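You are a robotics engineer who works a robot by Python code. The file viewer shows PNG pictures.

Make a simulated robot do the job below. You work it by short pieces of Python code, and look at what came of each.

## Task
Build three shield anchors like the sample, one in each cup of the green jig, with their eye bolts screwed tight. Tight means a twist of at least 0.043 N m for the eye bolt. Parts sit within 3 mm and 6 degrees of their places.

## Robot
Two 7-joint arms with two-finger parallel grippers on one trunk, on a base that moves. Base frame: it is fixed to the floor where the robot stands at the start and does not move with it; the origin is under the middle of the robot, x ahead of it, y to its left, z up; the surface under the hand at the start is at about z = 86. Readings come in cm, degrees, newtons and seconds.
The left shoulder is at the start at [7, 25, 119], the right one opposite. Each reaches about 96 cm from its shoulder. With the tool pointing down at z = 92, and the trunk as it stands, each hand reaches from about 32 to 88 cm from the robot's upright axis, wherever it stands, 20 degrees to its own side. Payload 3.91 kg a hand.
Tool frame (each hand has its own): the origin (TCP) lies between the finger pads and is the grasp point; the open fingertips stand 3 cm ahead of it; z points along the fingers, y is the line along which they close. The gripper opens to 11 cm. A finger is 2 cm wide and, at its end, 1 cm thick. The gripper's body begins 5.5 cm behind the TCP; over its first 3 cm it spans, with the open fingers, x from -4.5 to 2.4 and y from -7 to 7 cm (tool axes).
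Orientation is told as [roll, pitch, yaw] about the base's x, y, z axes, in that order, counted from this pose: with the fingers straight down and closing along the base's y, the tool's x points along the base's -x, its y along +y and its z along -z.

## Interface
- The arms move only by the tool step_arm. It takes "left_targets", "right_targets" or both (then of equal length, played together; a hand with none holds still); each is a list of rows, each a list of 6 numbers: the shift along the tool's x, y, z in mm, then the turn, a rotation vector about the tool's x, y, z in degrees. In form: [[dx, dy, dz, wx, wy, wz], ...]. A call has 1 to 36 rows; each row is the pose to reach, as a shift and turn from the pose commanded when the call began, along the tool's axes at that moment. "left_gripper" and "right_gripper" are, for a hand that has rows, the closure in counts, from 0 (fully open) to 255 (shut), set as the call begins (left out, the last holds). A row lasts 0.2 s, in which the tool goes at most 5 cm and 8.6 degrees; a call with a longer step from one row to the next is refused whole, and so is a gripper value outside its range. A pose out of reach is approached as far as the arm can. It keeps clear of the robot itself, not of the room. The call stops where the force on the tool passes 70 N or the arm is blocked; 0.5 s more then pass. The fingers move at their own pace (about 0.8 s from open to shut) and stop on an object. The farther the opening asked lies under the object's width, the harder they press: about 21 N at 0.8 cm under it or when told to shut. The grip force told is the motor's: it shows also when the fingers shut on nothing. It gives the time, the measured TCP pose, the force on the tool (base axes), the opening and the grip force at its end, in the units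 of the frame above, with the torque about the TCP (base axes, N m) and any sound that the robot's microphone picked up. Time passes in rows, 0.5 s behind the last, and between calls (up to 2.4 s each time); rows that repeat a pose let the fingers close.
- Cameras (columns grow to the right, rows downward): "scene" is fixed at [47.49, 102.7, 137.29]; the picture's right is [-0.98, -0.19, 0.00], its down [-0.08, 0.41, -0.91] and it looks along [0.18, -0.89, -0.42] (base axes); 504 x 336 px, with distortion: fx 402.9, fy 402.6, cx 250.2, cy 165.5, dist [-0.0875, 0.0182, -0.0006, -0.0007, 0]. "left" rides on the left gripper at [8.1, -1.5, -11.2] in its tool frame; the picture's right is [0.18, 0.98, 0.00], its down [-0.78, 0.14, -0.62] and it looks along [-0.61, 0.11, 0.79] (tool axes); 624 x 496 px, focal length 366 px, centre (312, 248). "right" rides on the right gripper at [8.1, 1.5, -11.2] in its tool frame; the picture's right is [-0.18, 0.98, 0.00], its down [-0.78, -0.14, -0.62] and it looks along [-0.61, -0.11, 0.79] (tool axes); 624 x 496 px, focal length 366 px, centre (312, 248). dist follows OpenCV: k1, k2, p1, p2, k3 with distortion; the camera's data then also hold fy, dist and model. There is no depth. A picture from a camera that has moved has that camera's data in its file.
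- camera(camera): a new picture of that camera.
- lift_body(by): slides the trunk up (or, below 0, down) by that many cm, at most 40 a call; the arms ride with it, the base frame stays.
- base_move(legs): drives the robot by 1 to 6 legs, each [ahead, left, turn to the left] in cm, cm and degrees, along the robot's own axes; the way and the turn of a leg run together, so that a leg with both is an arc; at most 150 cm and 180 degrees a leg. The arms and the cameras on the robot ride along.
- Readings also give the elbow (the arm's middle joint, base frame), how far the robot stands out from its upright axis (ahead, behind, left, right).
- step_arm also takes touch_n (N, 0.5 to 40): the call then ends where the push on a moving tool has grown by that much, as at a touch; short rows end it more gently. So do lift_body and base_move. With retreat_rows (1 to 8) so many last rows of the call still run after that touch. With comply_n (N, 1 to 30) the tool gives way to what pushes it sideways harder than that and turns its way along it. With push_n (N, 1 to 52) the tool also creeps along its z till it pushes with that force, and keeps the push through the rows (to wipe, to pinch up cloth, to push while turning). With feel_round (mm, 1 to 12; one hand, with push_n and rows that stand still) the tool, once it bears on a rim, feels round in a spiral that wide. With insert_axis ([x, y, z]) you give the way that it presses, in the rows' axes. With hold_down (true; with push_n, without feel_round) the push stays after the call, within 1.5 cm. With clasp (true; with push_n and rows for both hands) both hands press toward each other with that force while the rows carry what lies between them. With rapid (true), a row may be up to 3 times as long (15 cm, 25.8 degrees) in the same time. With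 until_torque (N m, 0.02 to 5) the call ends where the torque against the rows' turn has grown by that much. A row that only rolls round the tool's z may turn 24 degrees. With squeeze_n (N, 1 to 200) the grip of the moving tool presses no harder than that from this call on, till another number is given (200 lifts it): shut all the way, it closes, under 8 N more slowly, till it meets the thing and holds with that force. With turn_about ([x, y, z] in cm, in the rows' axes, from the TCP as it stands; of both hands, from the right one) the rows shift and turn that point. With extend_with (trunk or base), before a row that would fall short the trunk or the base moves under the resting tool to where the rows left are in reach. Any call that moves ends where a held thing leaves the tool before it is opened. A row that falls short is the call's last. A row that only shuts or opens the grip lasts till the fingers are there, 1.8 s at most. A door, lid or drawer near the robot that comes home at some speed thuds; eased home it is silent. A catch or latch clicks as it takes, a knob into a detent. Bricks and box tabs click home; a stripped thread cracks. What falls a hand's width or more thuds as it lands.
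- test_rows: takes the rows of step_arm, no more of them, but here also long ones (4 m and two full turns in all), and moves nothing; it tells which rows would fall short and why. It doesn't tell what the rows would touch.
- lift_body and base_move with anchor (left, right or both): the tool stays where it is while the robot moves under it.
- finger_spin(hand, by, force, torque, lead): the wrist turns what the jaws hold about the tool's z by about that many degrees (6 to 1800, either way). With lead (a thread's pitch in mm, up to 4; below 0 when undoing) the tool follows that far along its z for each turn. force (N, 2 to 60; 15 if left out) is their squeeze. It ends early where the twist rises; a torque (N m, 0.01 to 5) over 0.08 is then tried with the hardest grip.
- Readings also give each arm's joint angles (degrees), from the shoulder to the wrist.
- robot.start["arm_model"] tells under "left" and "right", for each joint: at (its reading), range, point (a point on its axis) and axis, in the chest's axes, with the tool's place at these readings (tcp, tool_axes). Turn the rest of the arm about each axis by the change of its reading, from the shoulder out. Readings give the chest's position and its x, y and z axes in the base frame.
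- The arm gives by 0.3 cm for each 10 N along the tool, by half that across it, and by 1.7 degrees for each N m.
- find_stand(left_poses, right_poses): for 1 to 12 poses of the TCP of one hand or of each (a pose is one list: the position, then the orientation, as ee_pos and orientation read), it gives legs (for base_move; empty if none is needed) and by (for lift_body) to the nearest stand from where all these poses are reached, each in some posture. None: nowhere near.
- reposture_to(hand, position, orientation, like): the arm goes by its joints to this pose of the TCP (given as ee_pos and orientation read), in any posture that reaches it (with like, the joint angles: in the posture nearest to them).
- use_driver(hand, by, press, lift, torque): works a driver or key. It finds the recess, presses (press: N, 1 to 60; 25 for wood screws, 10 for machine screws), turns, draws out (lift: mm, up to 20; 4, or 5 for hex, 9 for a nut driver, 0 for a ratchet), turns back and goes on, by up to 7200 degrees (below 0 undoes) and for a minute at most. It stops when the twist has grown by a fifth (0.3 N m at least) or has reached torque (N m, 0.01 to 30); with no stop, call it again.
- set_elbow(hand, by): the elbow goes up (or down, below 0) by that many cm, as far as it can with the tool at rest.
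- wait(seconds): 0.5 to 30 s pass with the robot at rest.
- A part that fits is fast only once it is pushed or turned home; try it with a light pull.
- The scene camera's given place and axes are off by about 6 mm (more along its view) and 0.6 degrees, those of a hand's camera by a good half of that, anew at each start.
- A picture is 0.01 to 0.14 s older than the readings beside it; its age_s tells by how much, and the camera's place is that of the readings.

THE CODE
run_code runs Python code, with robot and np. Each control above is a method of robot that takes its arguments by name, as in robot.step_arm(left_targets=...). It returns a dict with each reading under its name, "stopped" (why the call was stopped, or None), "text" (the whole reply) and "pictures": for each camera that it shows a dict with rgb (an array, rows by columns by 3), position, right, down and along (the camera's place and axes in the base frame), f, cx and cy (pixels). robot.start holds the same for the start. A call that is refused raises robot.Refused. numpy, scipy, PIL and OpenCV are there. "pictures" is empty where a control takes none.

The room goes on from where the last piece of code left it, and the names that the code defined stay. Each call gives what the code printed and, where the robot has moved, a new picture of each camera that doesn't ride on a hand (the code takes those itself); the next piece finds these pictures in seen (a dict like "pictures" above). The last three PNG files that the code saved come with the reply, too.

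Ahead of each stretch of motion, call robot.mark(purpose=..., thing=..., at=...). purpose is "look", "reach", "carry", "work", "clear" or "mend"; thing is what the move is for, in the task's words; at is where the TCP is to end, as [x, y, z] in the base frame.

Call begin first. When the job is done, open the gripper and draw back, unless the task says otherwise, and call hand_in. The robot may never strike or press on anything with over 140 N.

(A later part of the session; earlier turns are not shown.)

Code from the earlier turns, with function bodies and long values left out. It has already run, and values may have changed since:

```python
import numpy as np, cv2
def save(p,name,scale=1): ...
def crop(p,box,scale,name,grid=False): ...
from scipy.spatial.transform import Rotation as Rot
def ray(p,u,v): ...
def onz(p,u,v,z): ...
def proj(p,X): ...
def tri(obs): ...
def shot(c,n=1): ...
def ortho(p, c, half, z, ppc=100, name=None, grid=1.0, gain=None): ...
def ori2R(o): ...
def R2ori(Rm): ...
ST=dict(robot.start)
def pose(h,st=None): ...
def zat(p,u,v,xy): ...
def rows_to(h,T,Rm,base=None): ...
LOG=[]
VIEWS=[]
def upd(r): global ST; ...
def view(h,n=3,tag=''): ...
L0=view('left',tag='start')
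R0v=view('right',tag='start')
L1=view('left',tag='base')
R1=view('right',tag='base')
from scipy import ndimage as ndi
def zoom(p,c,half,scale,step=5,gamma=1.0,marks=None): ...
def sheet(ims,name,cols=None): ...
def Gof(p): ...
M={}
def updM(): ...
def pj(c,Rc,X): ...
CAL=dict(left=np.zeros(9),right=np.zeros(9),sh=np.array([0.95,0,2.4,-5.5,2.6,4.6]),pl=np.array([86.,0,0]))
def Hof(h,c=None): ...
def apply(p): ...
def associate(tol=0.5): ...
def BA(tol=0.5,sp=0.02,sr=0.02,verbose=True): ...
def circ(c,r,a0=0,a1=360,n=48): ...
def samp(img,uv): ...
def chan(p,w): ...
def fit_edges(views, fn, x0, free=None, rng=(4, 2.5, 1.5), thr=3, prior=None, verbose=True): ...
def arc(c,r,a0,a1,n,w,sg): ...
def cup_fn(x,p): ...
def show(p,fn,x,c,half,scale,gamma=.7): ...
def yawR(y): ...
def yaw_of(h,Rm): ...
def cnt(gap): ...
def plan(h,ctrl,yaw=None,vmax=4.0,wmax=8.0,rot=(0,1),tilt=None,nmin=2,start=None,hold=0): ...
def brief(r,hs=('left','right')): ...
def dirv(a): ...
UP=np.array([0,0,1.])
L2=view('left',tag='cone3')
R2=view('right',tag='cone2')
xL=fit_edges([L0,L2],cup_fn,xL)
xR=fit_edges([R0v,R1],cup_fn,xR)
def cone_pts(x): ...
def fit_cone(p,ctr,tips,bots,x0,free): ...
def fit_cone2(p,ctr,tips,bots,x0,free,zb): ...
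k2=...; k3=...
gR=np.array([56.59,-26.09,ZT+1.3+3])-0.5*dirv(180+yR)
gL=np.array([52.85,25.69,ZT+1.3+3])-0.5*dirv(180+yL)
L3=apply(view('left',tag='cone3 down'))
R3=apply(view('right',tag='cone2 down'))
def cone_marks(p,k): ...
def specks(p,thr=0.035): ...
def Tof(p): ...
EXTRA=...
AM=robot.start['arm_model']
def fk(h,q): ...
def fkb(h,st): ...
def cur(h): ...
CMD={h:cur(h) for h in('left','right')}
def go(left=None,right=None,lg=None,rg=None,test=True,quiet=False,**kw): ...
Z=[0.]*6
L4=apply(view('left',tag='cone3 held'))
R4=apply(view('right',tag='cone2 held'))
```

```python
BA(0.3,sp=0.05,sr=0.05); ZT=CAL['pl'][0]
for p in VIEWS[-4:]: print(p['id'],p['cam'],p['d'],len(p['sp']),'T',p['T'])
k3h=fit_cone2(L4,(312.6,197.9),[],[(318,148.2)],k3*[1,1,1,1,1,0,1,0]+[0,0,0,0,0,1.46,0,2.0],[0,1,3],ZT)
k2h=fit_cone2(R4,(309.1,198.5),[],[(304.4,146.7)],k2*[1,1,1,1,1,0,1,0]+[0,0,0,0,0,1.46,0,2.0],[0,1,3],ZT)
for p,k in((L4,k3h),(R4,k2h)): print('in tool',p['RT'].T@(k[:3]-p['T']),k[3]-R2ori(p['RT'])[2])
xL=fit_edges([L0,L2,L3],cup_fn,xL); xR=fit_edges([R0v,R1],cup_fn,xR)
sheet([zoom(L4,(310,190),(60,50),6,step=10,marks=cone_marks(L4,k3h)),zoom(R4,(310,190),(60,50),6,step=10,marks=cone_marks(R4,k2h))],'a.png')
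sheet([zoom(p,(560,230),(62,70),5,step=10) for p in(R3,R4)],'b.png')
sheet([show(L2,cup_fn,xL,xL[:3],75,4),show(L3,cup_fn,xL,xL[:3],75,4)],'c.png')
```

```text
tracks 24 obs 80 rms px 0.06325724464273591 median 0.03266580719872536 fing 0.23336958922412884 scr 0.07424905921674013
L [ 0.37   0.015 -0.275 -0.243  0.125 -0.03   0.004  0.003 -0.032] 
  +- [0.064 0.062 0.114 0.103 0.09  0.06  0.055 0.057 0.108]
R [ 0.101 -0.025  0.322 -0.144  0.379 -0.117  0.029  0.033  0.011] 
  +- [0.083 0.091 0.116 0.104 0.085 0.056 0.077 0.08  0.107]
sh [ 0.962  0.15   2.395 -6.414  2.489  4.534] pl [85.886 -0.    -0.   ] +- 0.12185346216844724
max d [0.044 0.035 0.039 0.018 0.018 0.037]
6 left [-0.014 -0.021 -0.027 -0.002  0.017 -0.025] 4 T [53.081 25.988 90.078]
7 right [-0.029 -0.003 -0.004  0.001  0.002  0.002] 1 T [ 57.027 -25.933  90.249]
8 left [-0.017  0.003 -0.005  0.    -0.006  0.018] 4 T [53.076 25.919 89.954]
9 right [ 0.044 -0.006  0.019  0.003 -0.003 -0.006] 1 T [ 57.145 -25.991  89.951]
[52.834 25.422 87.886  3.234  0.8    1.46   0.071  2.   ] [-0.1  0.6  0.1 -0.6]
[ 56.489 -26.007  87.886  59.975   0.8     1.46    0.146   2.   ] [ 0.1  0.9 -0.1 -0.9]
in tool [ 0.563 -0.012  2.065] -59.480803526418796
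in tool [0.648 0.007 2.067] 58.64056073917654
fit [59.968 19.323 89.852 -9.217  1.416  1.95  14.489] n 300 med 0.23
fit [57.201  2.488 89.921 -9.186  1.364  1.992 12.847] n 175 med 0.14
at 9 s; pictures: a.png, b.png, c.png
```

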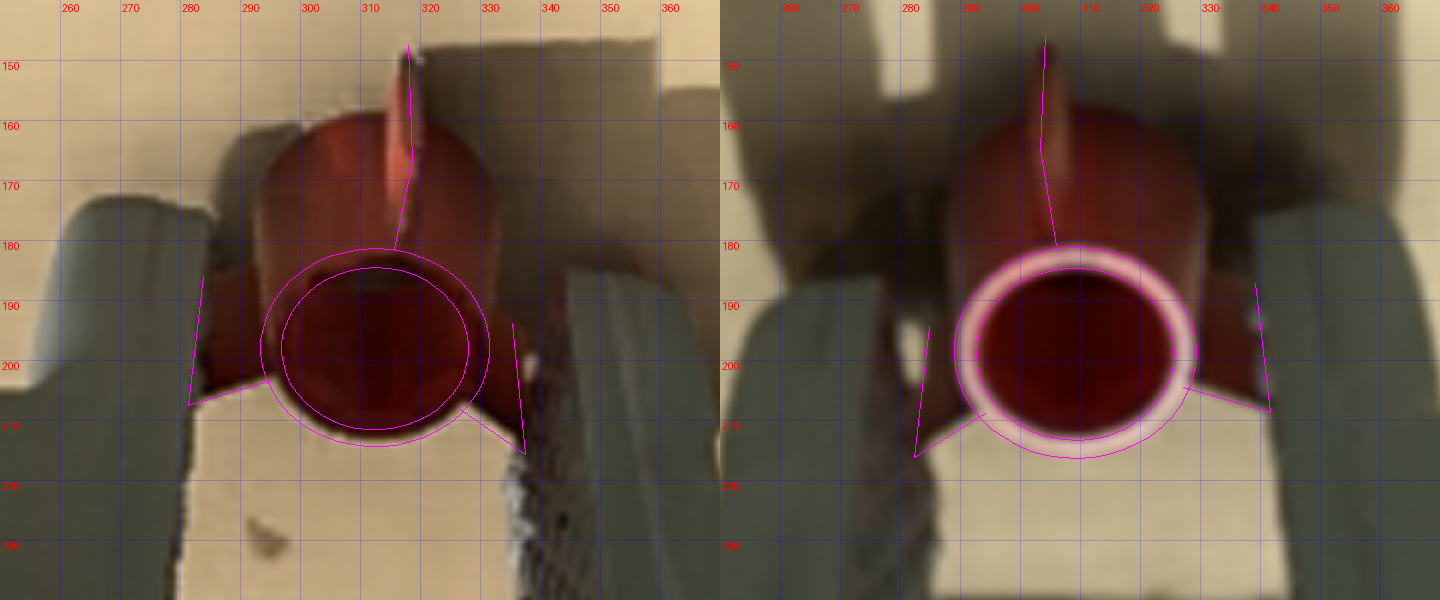

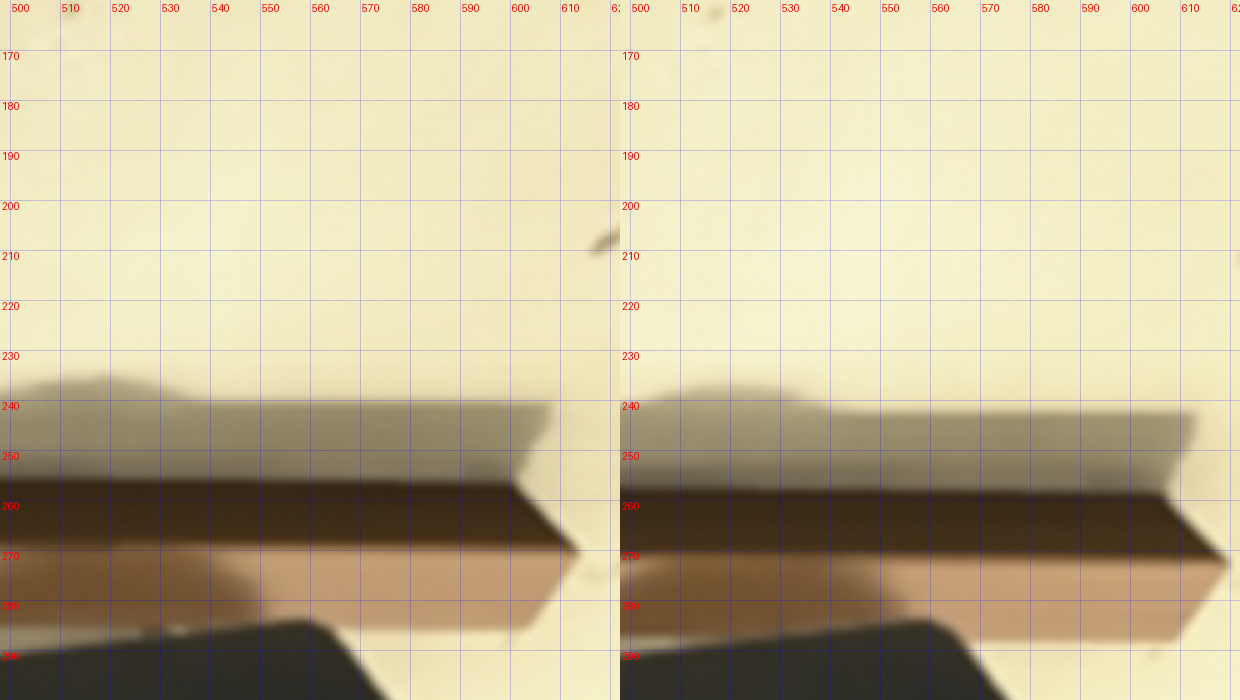

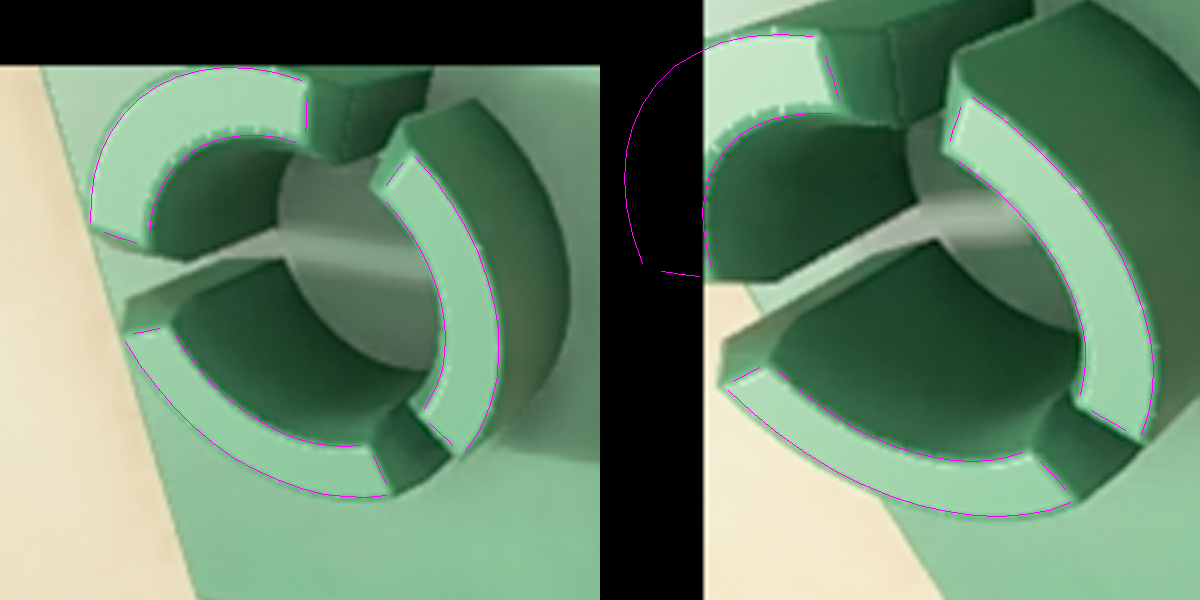

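```python
CUP={'L':np.array([59.97,19.32,89.87]),'R':np.array([57.22,2.50,89.87])}; CUP['M']=(CUP['L']+CUP['R'])/2
A0=-9.2
y=A0+59.5; g=CUP['L']-0.51*dirv(180+y)+UP*4.75
robot.mark(purpose='carry',thing='cone nut',at=[float(v) for v in g])
t0=cur('left')[0]
rl=plan('left',[t0+UP*5.5,g+UP*2,g],yaw=y,vmax=2.5,rot=(.25,.85)); print(plan.pts)
r=go(rl)
L5=apply(view('left',tag='cone3 over L'))
x=fit_edges([L5],cup_fn,xL,free=[0,1,2,3])
sheet([zoom(L5,(310,175),(75,65),8,step=10,marks=[proj(L5,a[0]) for a in cup_fn(x,L5)])],'a.png'); save(L5,'b.png',2)
```

```text
[[53.187 25.836 91.009]
 [53.921 25.203 92.873]
 [55.155 24.14  94.215]
 [56.621 22.878 95.072]
 [58.191 21.525 95.499]
 [59.781 20.156 95.342]
 [60.296 19.712 94.62 ]]
left T [60.2  19.67 94.62] ori [-0.12 -0.02 50.49] T-cmd [-0.2  -0.15 -0.06] fk-T [-0.45  0.06  0.2 ] F [0.3, 0.6, 0.1] gap 2.46 grip 10.5 q6,7 [87.0, -60.1]
t 10.3 stopped None []
fit [60.007 19.269 89.756 -9.089  1.416  1.95  14.489] n 61 med 0.27
at 10 s; pictures: scene, a.png, b.png
```

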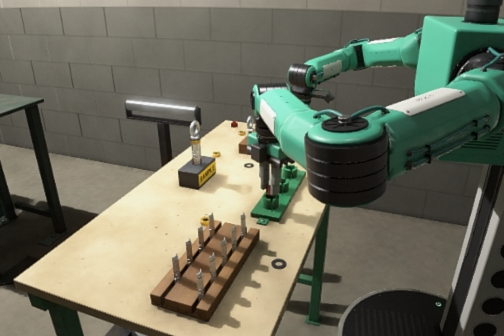

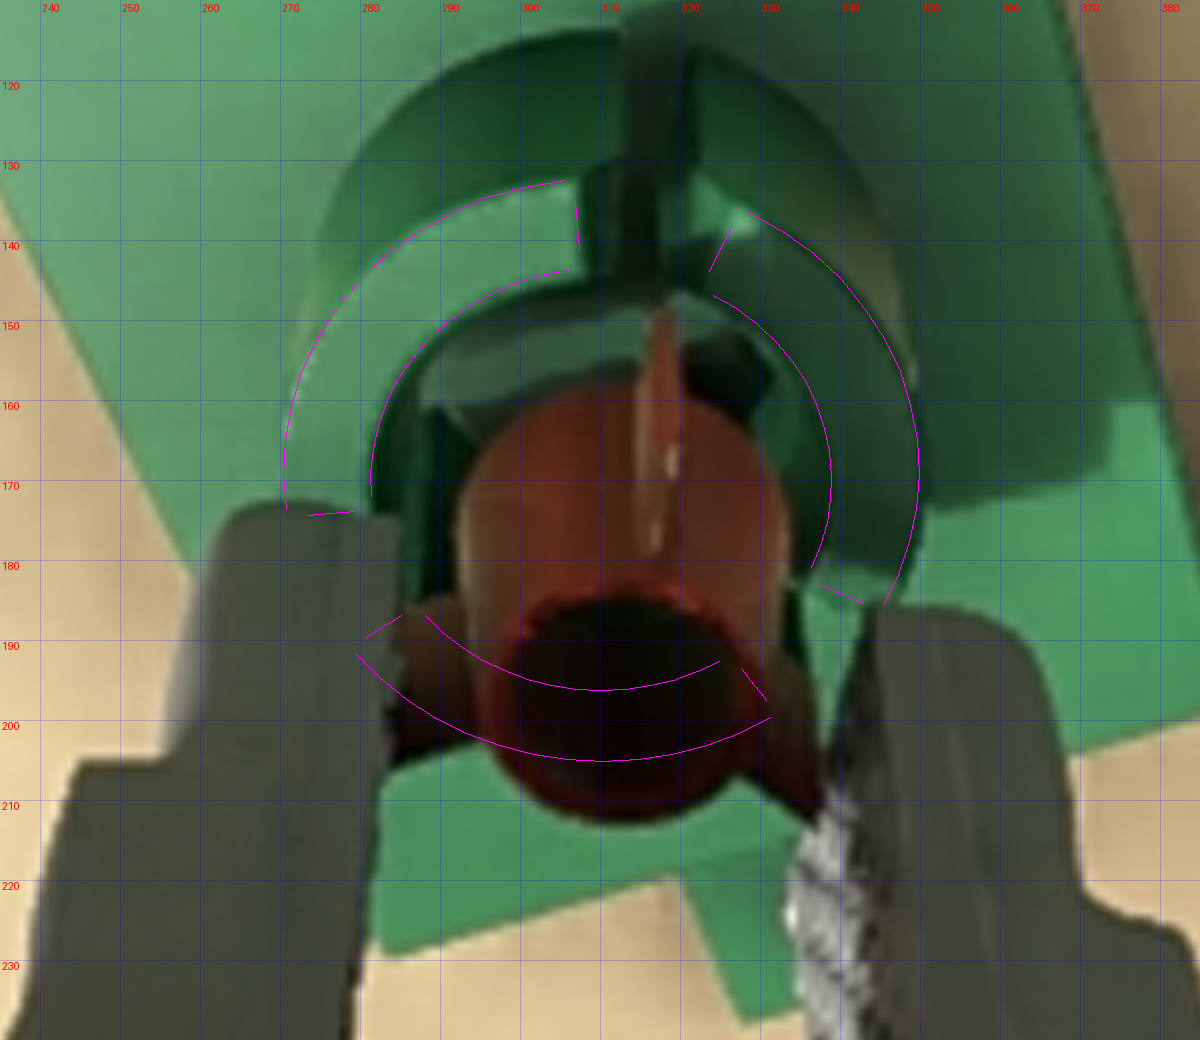

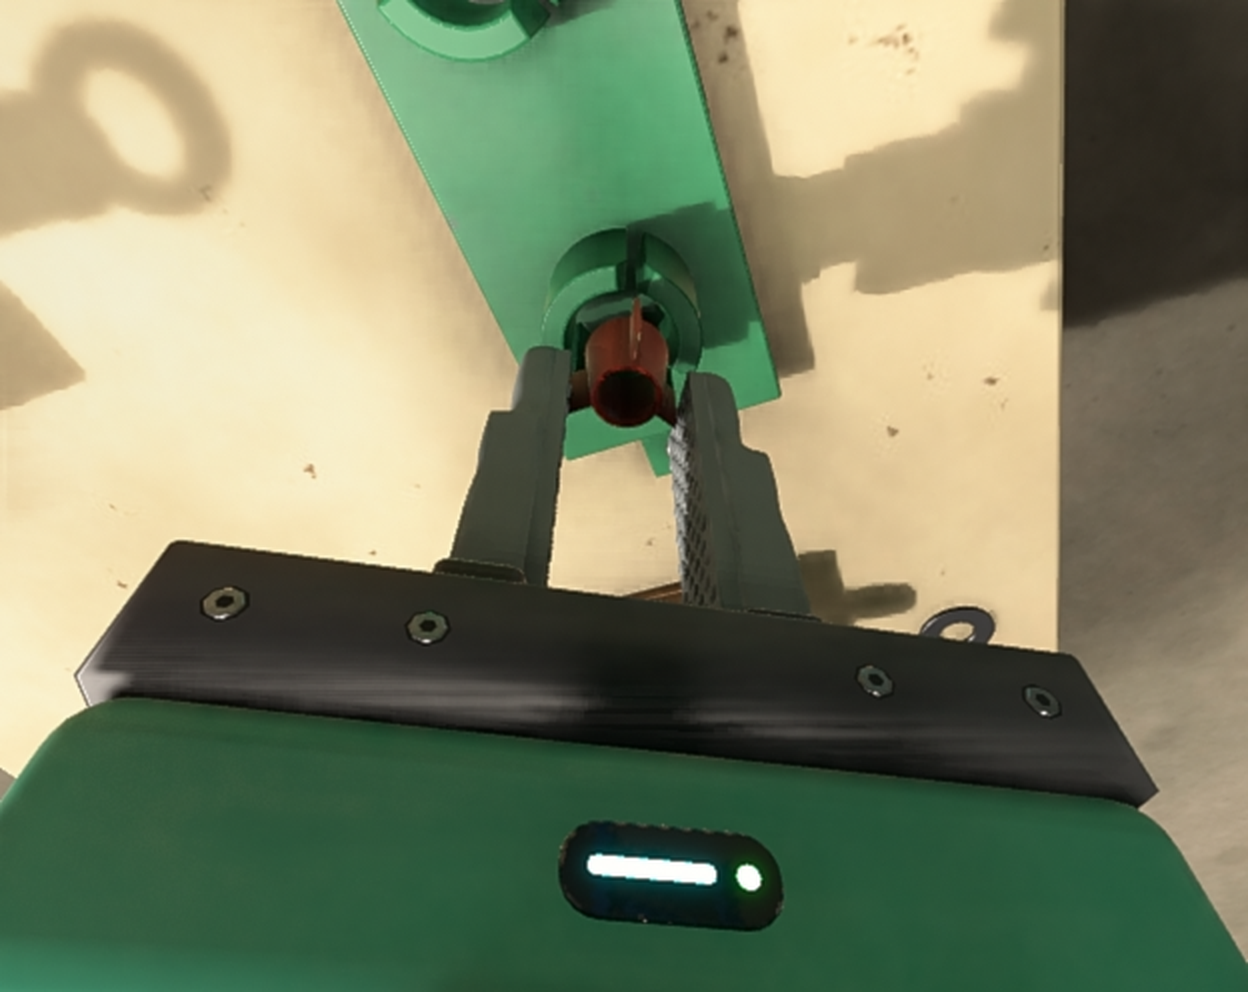

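```python
BA(0.3,sp=0.05,sr=0.05); ZT=CAL['pl'][0]
xL=fit_edges([L0,L2,L3,L5],cup_fn,xL)
x=fit_edges([L5],cup_fn,xL,free=[0,1,3])
cone=L5['T']+L5['RT']@np.array([.51,-.01,4.06]); print('T',L5['T'],L5['d'],'cone bottom',cone,'off',x[:3]-cone)
g=L5['T']+(x[:3]-cone)*[1,1,0]; g[2]=xL[2]+3.15
st=(L5['T'],L5['RT']); mid=g.copy(); mid[2]=L5['T'][2]-.3
robot.mark(purpose='carry',thing='cone nut',at=[float(v) for v in g])
r=go(plan('left',[mid,mid-UP*.3,g],yaw=A0+59.5,vmax=.45,start=st),touch_n=4)
L6=apply(view('left',tag='cone3 in L'))
sheet([zoom(L6,(310,185),(75,65),8,step=10)],'a.png')
```

```text
tracks 28 obs 94 rms px 0.06532631239716798 median 0.03578880706611187 fing 0.2326140429495764 scr 0.07448593404894388
L [ 0.363  0.02  -0.279 -0.24   0.145 -0.03  -0.007  0.008 -0.034] 
  +- [0.062 0.058 0.113 0.096 0.086 0.059 0.054 0.054 0.107]
R [ 0.093 -0.025  0.325 -0.146  0.373 -0.115  0.022  0.031  0.011] 
  +- [0.083 0.09  0.115 0.1   0.084 0.056 0.076 0.079 0.106]
sh [ 0.962  0.148  2.391 -6.408  2.49   4.537] pl [85.88 -0.   -0.  ] +- 0.11957727548484232
max d [0.044 0.052 0.044 0.018 0.021 0.037]
fit [59.979 19.325 89.847 -9.298  1.417  1.952 14.363] n 361 med 0.24
fit [59.951 19.304 89.847 -8.732  1.417  1.952 14.363] n 59 med 0.19
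T [60.164 19.737 94.618] [-0.036  0.052 -0.008  0.008  0.014  0.004] cone bottom [59.854 19.333 90.557] off [ 0.097 -0.03  -0.711]
left T [60.35 19.65 93.03] ori [ 0.06  0.06 50.46] T-cmd [-0.15 -0.15 -0.03] fk-T [-0.37  0.03  0.19] F [-1.9, 1.8, 0.4] gap 2.46 grip 10.3 q6,7 [85.8, -60.4]
t 11.7 stopped None []
at 12 s; pictures: scene, a.png
```

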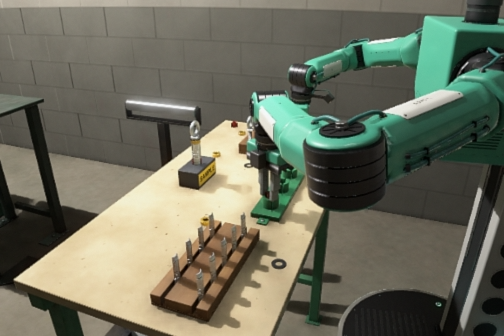

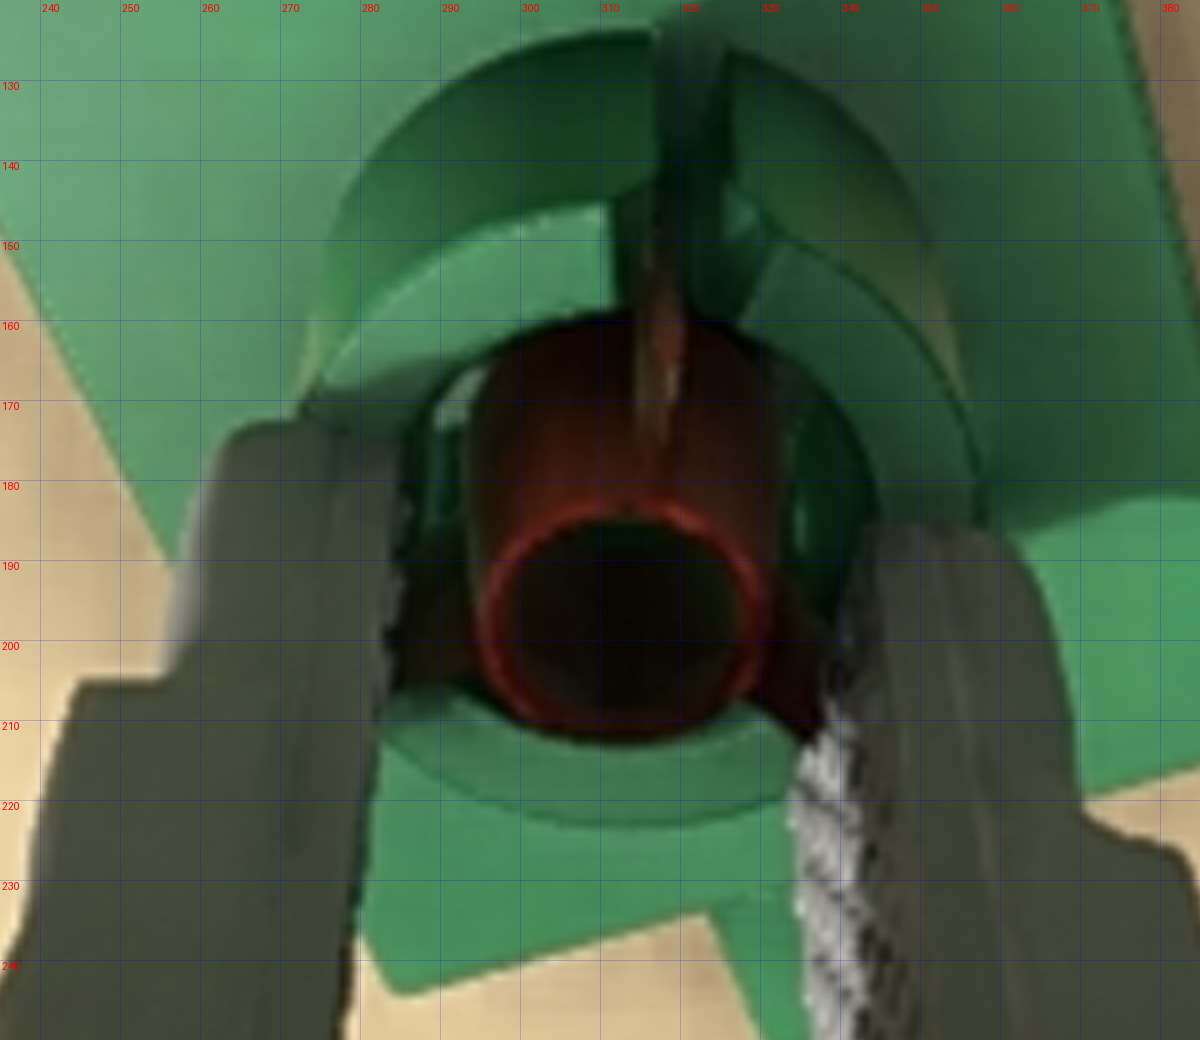

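```python
robot.mark(purpose='clear',thing='cone nut',at=[float(v) for v in cur('left')[0]])
r=go([Z],lg=3.6)
L7=apply(view('left',tag='cone3 released'))
x=fit_edges([L7],cup_fn,xL,free=[0,1,3])
kk=np.array([x[0],x[1],87.1+1.85,A0,.8,1.46,.05,1.85])
sheet([zoom(L7,(315,180),(55,60),6,step=10,gamma=.55),zoom(L7,(315,180),(55,60),6,step=0,gamma=.55,marks=cone_marks(L7,kk))],'a.png')
```

```text
left T [60.37 19.6  93.04] ori [ 0.08  0.08 50.35] T-cmd [-0.13 -0.2  -0.02] fk-T [-0.41 -0.03  0.17] F [-1.0, 0.2, -0.3] gap 3.56 grip 0.0 q6,7 [85.8, -60.4]
t 12.3 stopped None []
fit [59.99  19.279 89.847 -9.107  1.417  1.952 14.363] n 91 med 0.27
at 12 s; pictures: scene, a.png
```

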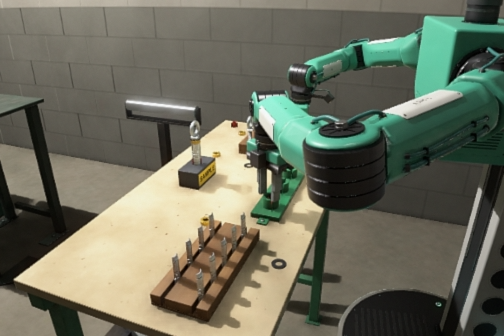

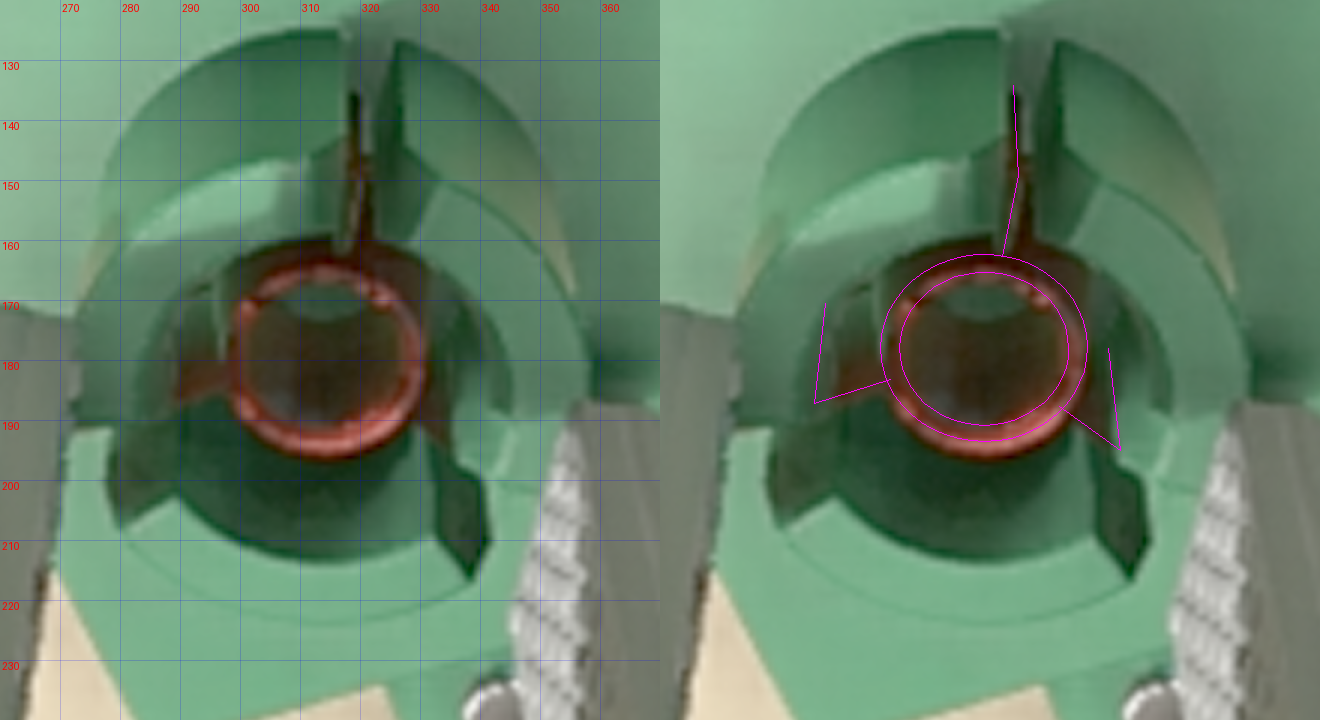

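```python
sheet([zoom(L0,(490,188),26,13),zoom(L1,(543,88),(32,26),11)],'a.png')
sheet([zoom(L0,(506,128),26,13),zoom(L1,(575,16),(32,20),11)],'b.png')
```

```text
at 12 s; pictures: a.png, b.png
```

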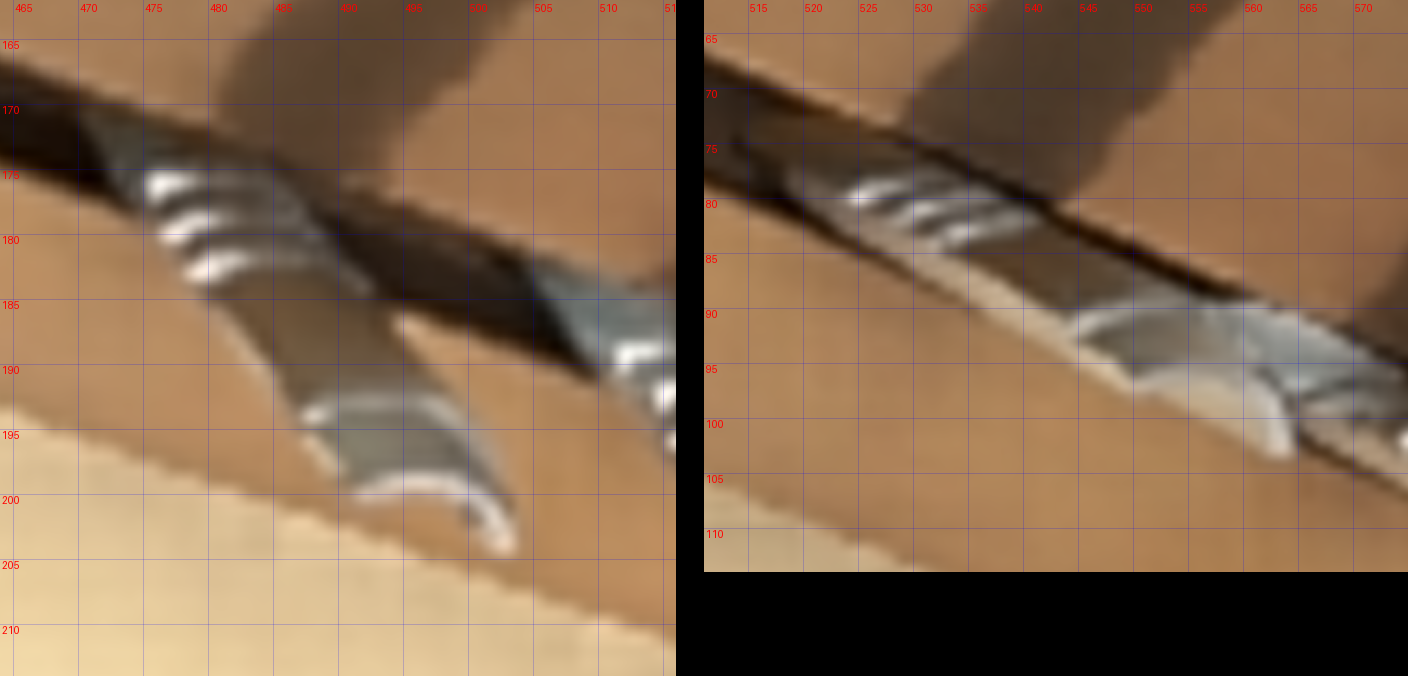

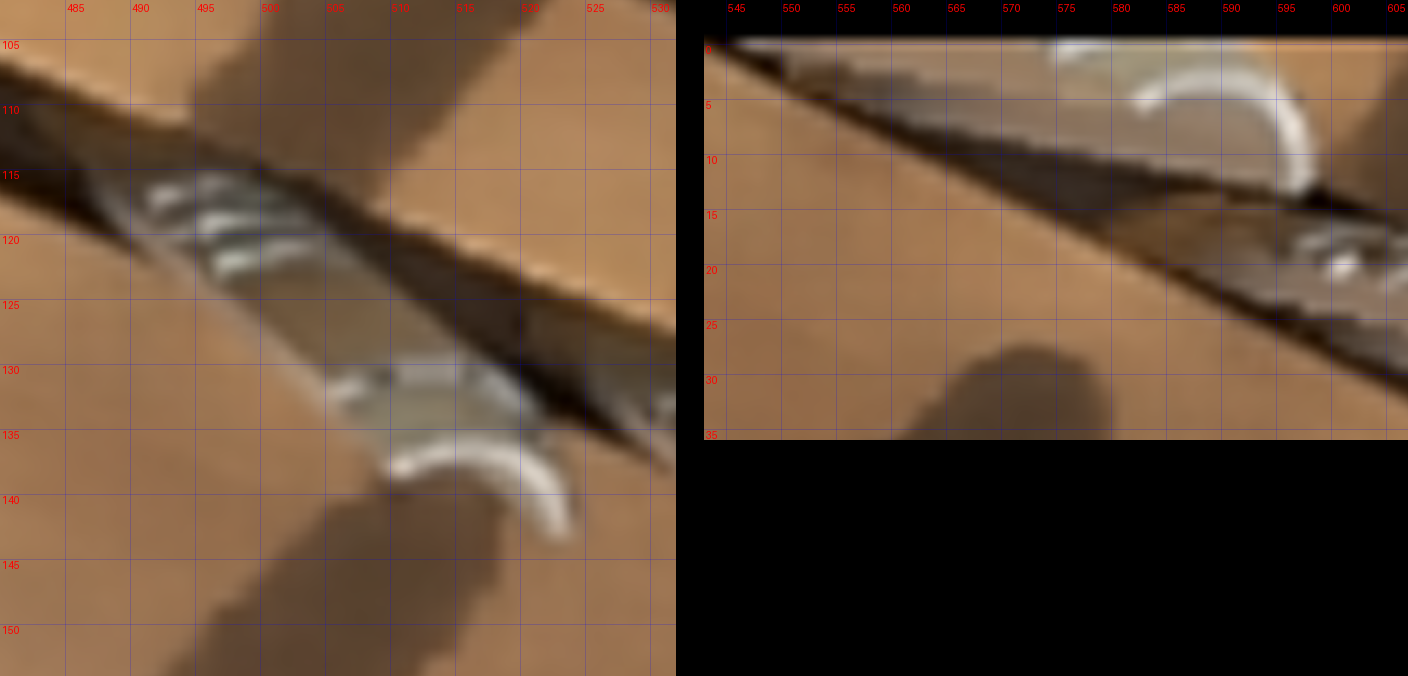

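```python
for n,a,b in[('f1',[(510,138.2),(523.2,143.3)],[(582.5,5.3),(597.2,13.2)]),('b1',[(491.3,200.2),(503,204.2)],[(550,97.2),(563.5,103.3)])]:
    X=[tri([(L0,*u),(L1,*v)]) for u,v in zip(a,b)]; print(n,X); d=X[1][0]-X[0][0]; print(np.linalg.norm(d),np.degrees(np.arctan2(d[1],d[0])))
ortho(L0,(68,42),(7,11),93.5,60,'a.png')
for n,a,b in[('rack corner',(423.3,172.5),(460.5,80.3))]: print(tri([(L0,*a),(L1,*b)]))
```

```text
f1 [(array([63.558, 33.091, 93.56 ]), [array([0.1, 0. ]), array([-0.1, -0. ])]), (array([63.801, 34.538, 93.484]), [array([-0.2, -0.1]), array([0.2, 0.1])])]
1.4688467988092975 80.47017145721848
b1 [(array([69.853, 34.524, 93.5  ]), [array([-0.2, -0.1]), array([0.3, 0.1])]), (array([70.114, 35.98 , 93.424]), [array([-0.1, -0.1]), array([0.2, 0.1])])]
1.4814986887197323 79.85408153513754
(array([71.075, 29.447, 86.773]), [array([-0.5, -0.2]), array([0.6, 0.2])])
at 12 s; pictures: a.png
```

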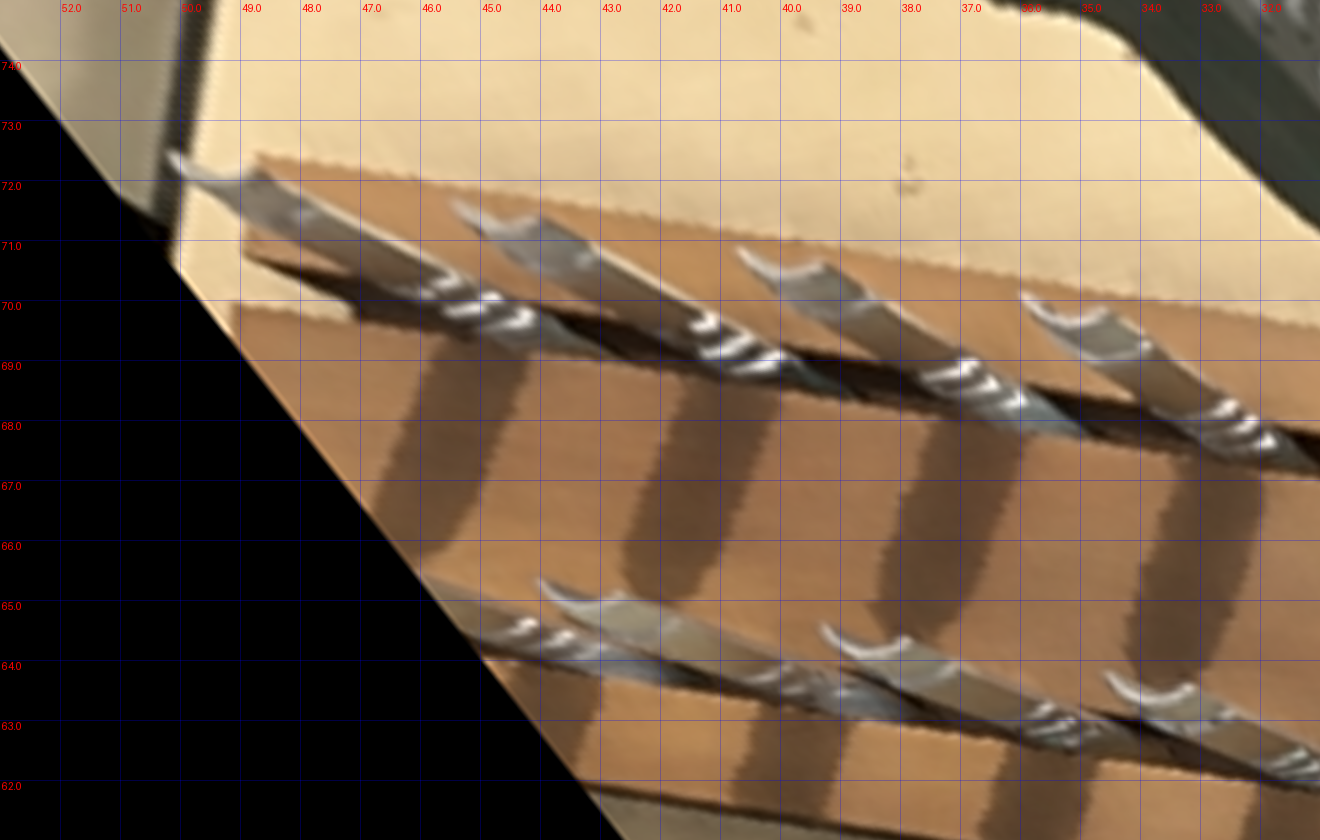

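```python
AR=80.6
SH={'f%d'%(i+1):np.array([63.68,33.81,93.5])+4.8*i*dirv(AR) for i in range(5)}
SH.update({'b%d'%(i+1):np.array([69.98,35.25,93.5])+4.8*i*dirv(AR) for i in range(4)})
CUP={'L':np.array([59.98,19.32,89.86]),'R':np.array([57.24,2.52,89.86])}; CUP['M']=(CUP['L']+CUP['R'])/2
gL=SH['f1']+0.34*dirv(AR+90)+UP*4.3
y=A0-59; gR=CUP['R']-0.58*dirv(180+y)+UP*4.7
robot.mark(purpose='carry',thing='cone nut',at=[float(v) for v in gR])
tl=cur('left')[0]; tr=cur('right')[0]
rl=plan('left',[tl+UP*5.5,gL+UP*2.2-dirv(AR)*2,gL],yaw=AR,vmax=3,rot=(.15,.85))
rr=plan('right',[tr+UP*7,tr+[0,9,7],gR+UP*2.5,gR],yaw=y,vmax=3.5,rot=(.15,.88)); print(plan.pts)
r=go(rl,rr,lg=2.2)
L8=apply(view('left',tag='over f1')); R5=apply(view('right',tag='cone2 over R'))
BA(0.3,sp=0.05,sr=0.05); ZT=CAL['pl'][0]
x=fit_edges([R5],cup_fn,[*CUP['R'],A0,1.39,1.98,13.5],free=[0,1,3])
sheet([zoom(R5,(310,175),(75,65),8,step=10,marks=[proj(R5,a[0]) for a in cup_fn(x,R5)])],'a.png'); save(R5,'b.png',2); save(L8,'c.png',2)
```

```text
[[ 57.109 -25.9    91.552]
 [ 57.112 -24.803  94.573]
 [ 57.121 -22.655  96.15 ]
 [ 57.138 -20.153  96.743]
 [ 57.161 -17.579  96.924]
 [ 57.19  -14.998  96.961]
 [ 57.223 -12.414  96.971]
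 [ 57.26   -9.83   96.963]
 [ 57.3    -7.246  96.914]
 [ 57.341  -4.665  96.792]
 [ 57.384  -2.084  96.536]
 [ 57.438   0.998  95.744]
 [ 57.455   1.981  94.56 ]]
left T [63.4  33.92 97.71] ori [ 0.13  0.21 80.57] T-cmd [-0.04 -0.15 -0.1 ] fk-T [-0.5  -0.02  0.3 ] F [0.6, 0.6, -0.4] gap 2.15 grip 0.0 q6,7 [88.1, -51.5]
right T [57.24  1.9  94.42] ori [  0.36  -0.27 -67.93] T-cmd [-0.16 -0.07 -0.18] fk-T [-0.4  -0.03  0.44] F [-0.2, 0.2, -0.6] gap 2.45 grip 10.2 q6,7 [98.0, -22.5]
t 15.4 stopped None []
tracks 38 obs 147 rms px 0.06635529411461194 median 0.03561087848228794 fing 0.23741442930921683 scr 0.08298443320291193
L [ 0.378  0.004 -0.267 -0.264  0.078 -0.035 -0.002  0.004 -0.02 ] 
  +- [0.048 0.047 0.109 0.076 0.068 0.054 0.047 0.042 0.103]
R [ 0.119 -0.063  0.316 -0.193  0.351 -0.129  0.047  0.021 -0.004] 
  +- [0.07  0.069 0.112 0.086 0.078 0.055 0.068 0.057 0.102]
sh [ 0.963  0.149  2.4   -6.41   2.489  4.536] pl [85.885  0.     0.   ] +- 0.10989832371593954
max d [0.051 0.04  0.044 0.019 0.02  0.05 ]
fit [57.257  2.489 89.86  -7.499  1.39   1.98  13.5  ] n 54 med 0.27
at 15 s; pictures: scene, a.png, b.png, c.png
```

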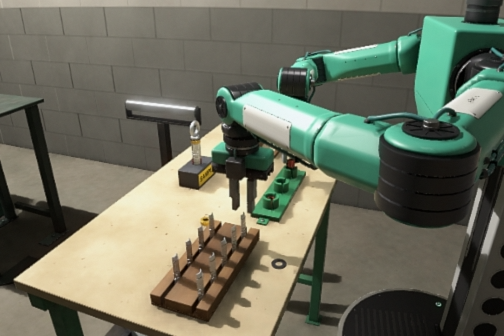

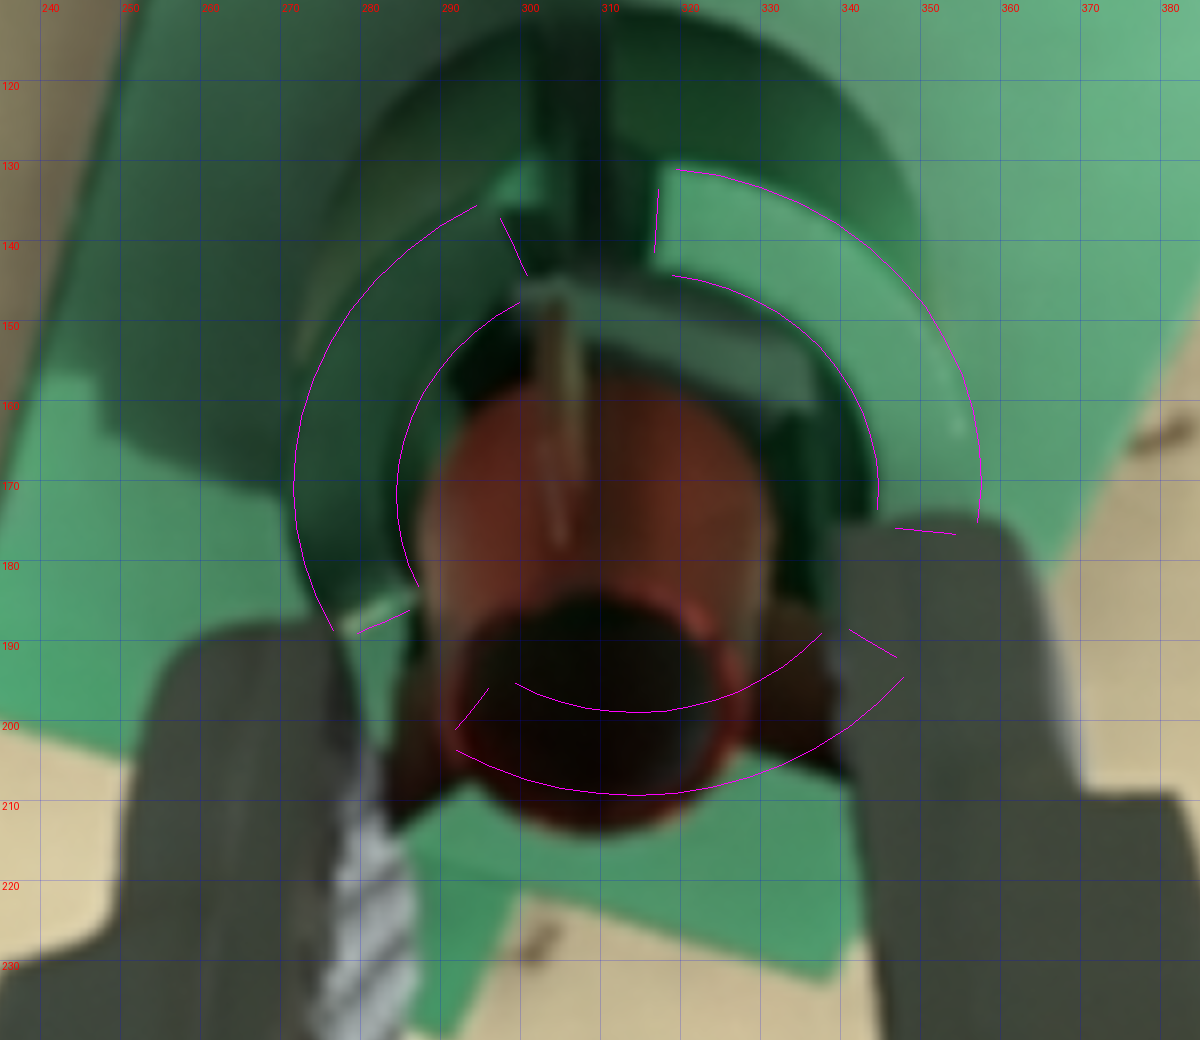

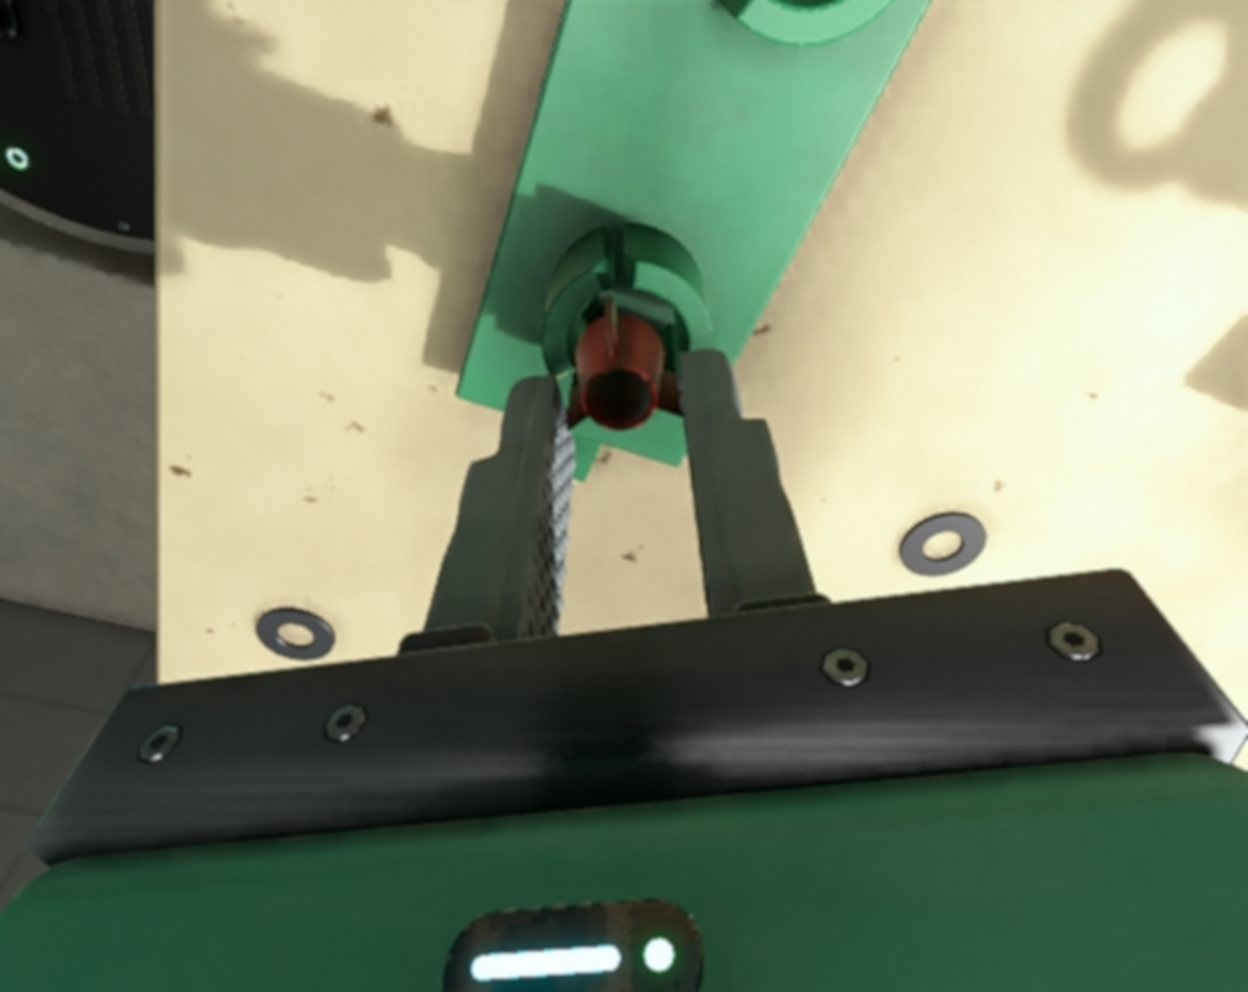

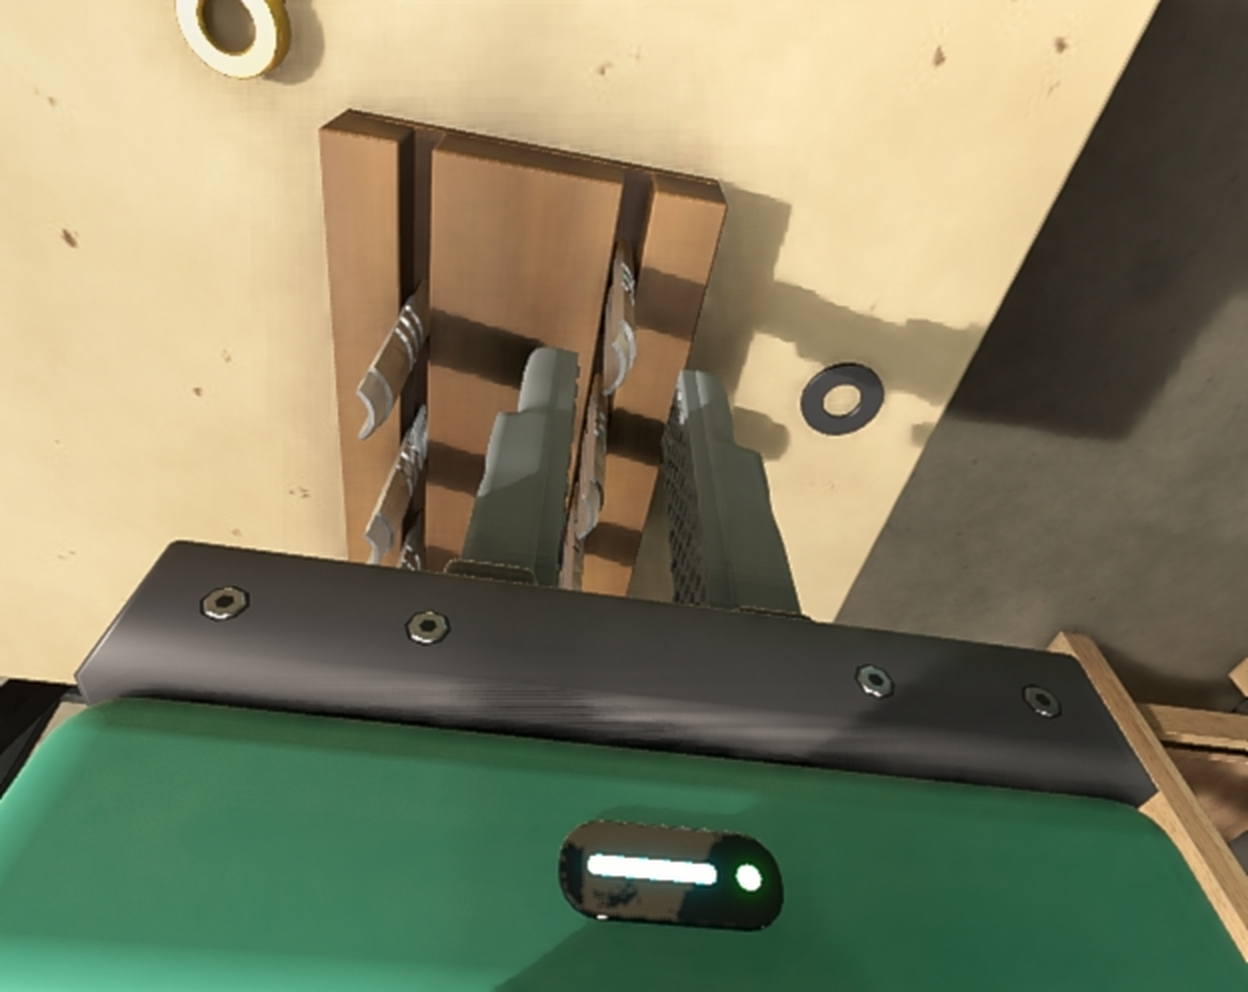

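```python
xR=fit_edges([R0v,R1,R5],cup_fn,[*CUP['R'],A0,1.39,1.98,13.5])
x=fit_edges([R5],cup_fn,[*xR[:2],89.87,A0,*xR[4:]],free=[0,1])
cone=R5['T']+R5['RT']@np.array([.57,.0,4.06]); off=(x[:3]-cone); print('T',R5['T'],R5['d'],'cone bottom',cone,'off',off)
g=R5['T']+off*[.85,.85,0]; g[2]=89.87+3.17
st=(R5['T'],R5['RT']); mid=g.copy(); mid[2]=R5['T'][2]-.15
robot.mark(purpose='carry',thing='cone nut',at=[float(v) for v in g])
r=go(right=plan('right',[mid,mid-UP*.3,g],yaw=A0-59,vmax=.45,start=st),touch_n=4)
R6=apply(view('right',tag='cone2 in R'))
ims=[zoom(R6,(310,180),(55,60),6,step=10,gamma=.6)]
if not r['stopped']:
    robot.mark(purpose='clear',thing='cone nut',at=[float(v) for v in g])
    r=go(right=[Z],rg=3.8)
    R7=apply(view('right',tag='cone2 released'))
    x=fit_edges([R7],cup_fn,x,free=[0,1,3]); kk=np.array([x[0],x[1],87.1+1.9,A0,.8,1.46,.05,1.9])
    ims.append(zoom(R7,(310,180),(55,60),6,step=0,gamma=.55,marks=cone_marks(R7,kk)))
sheet(ims,'a.png')
sheet([zoom(L8,(310,160),(22,45),13,gamma=.8),zoom(L8,(196,182),(25,45),13,gamma=.8)],'b.png')
```

```text
fit [57.233  2.491 89.872 -9.082  1.375  1.983 12.858] n 234 med 0.22
fit [57.251  2.477 89.87  -9.2    1.375  1.983 12.858] n 53 med 0.5
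T [57.201  1.933 94.452] [-0.007  0.025  0.015 -0.005  0.01   0.012] cone bottom [57.016  2.452 90.389] off [ 0.234  0.026 -0.519]
right T [57.53  2.02 93.06] ori [ -0.38  -0.19 -68.3 ] T-cmd [-0.06  0.02 -0.14] fk-T [-0.42 -0.06  0.41] F [-2.5, -1.1, 0.8] gap 2.45 grip 9.9 q6,7 [97.2, -23.1]
t 16.6 stopped None []
right T [57.66  2.05 93.07] ori [ -0.4    0.25 -68.32] T-cmd [ 0.07  0.06 -0.12] fk-T [-0.54 -0.09  0.38] F [0.1, -0.3, 0.9] gap 3.75 grip 0.0 q6,7 [96.9, -23.3]
t 17.7 stopped None []
fit [57.359  2.503 89.87  -9.185  1.375  1.983 12.858] n 77 med 0.33
at 18 s; pictures: scene, a.png, b.png
```

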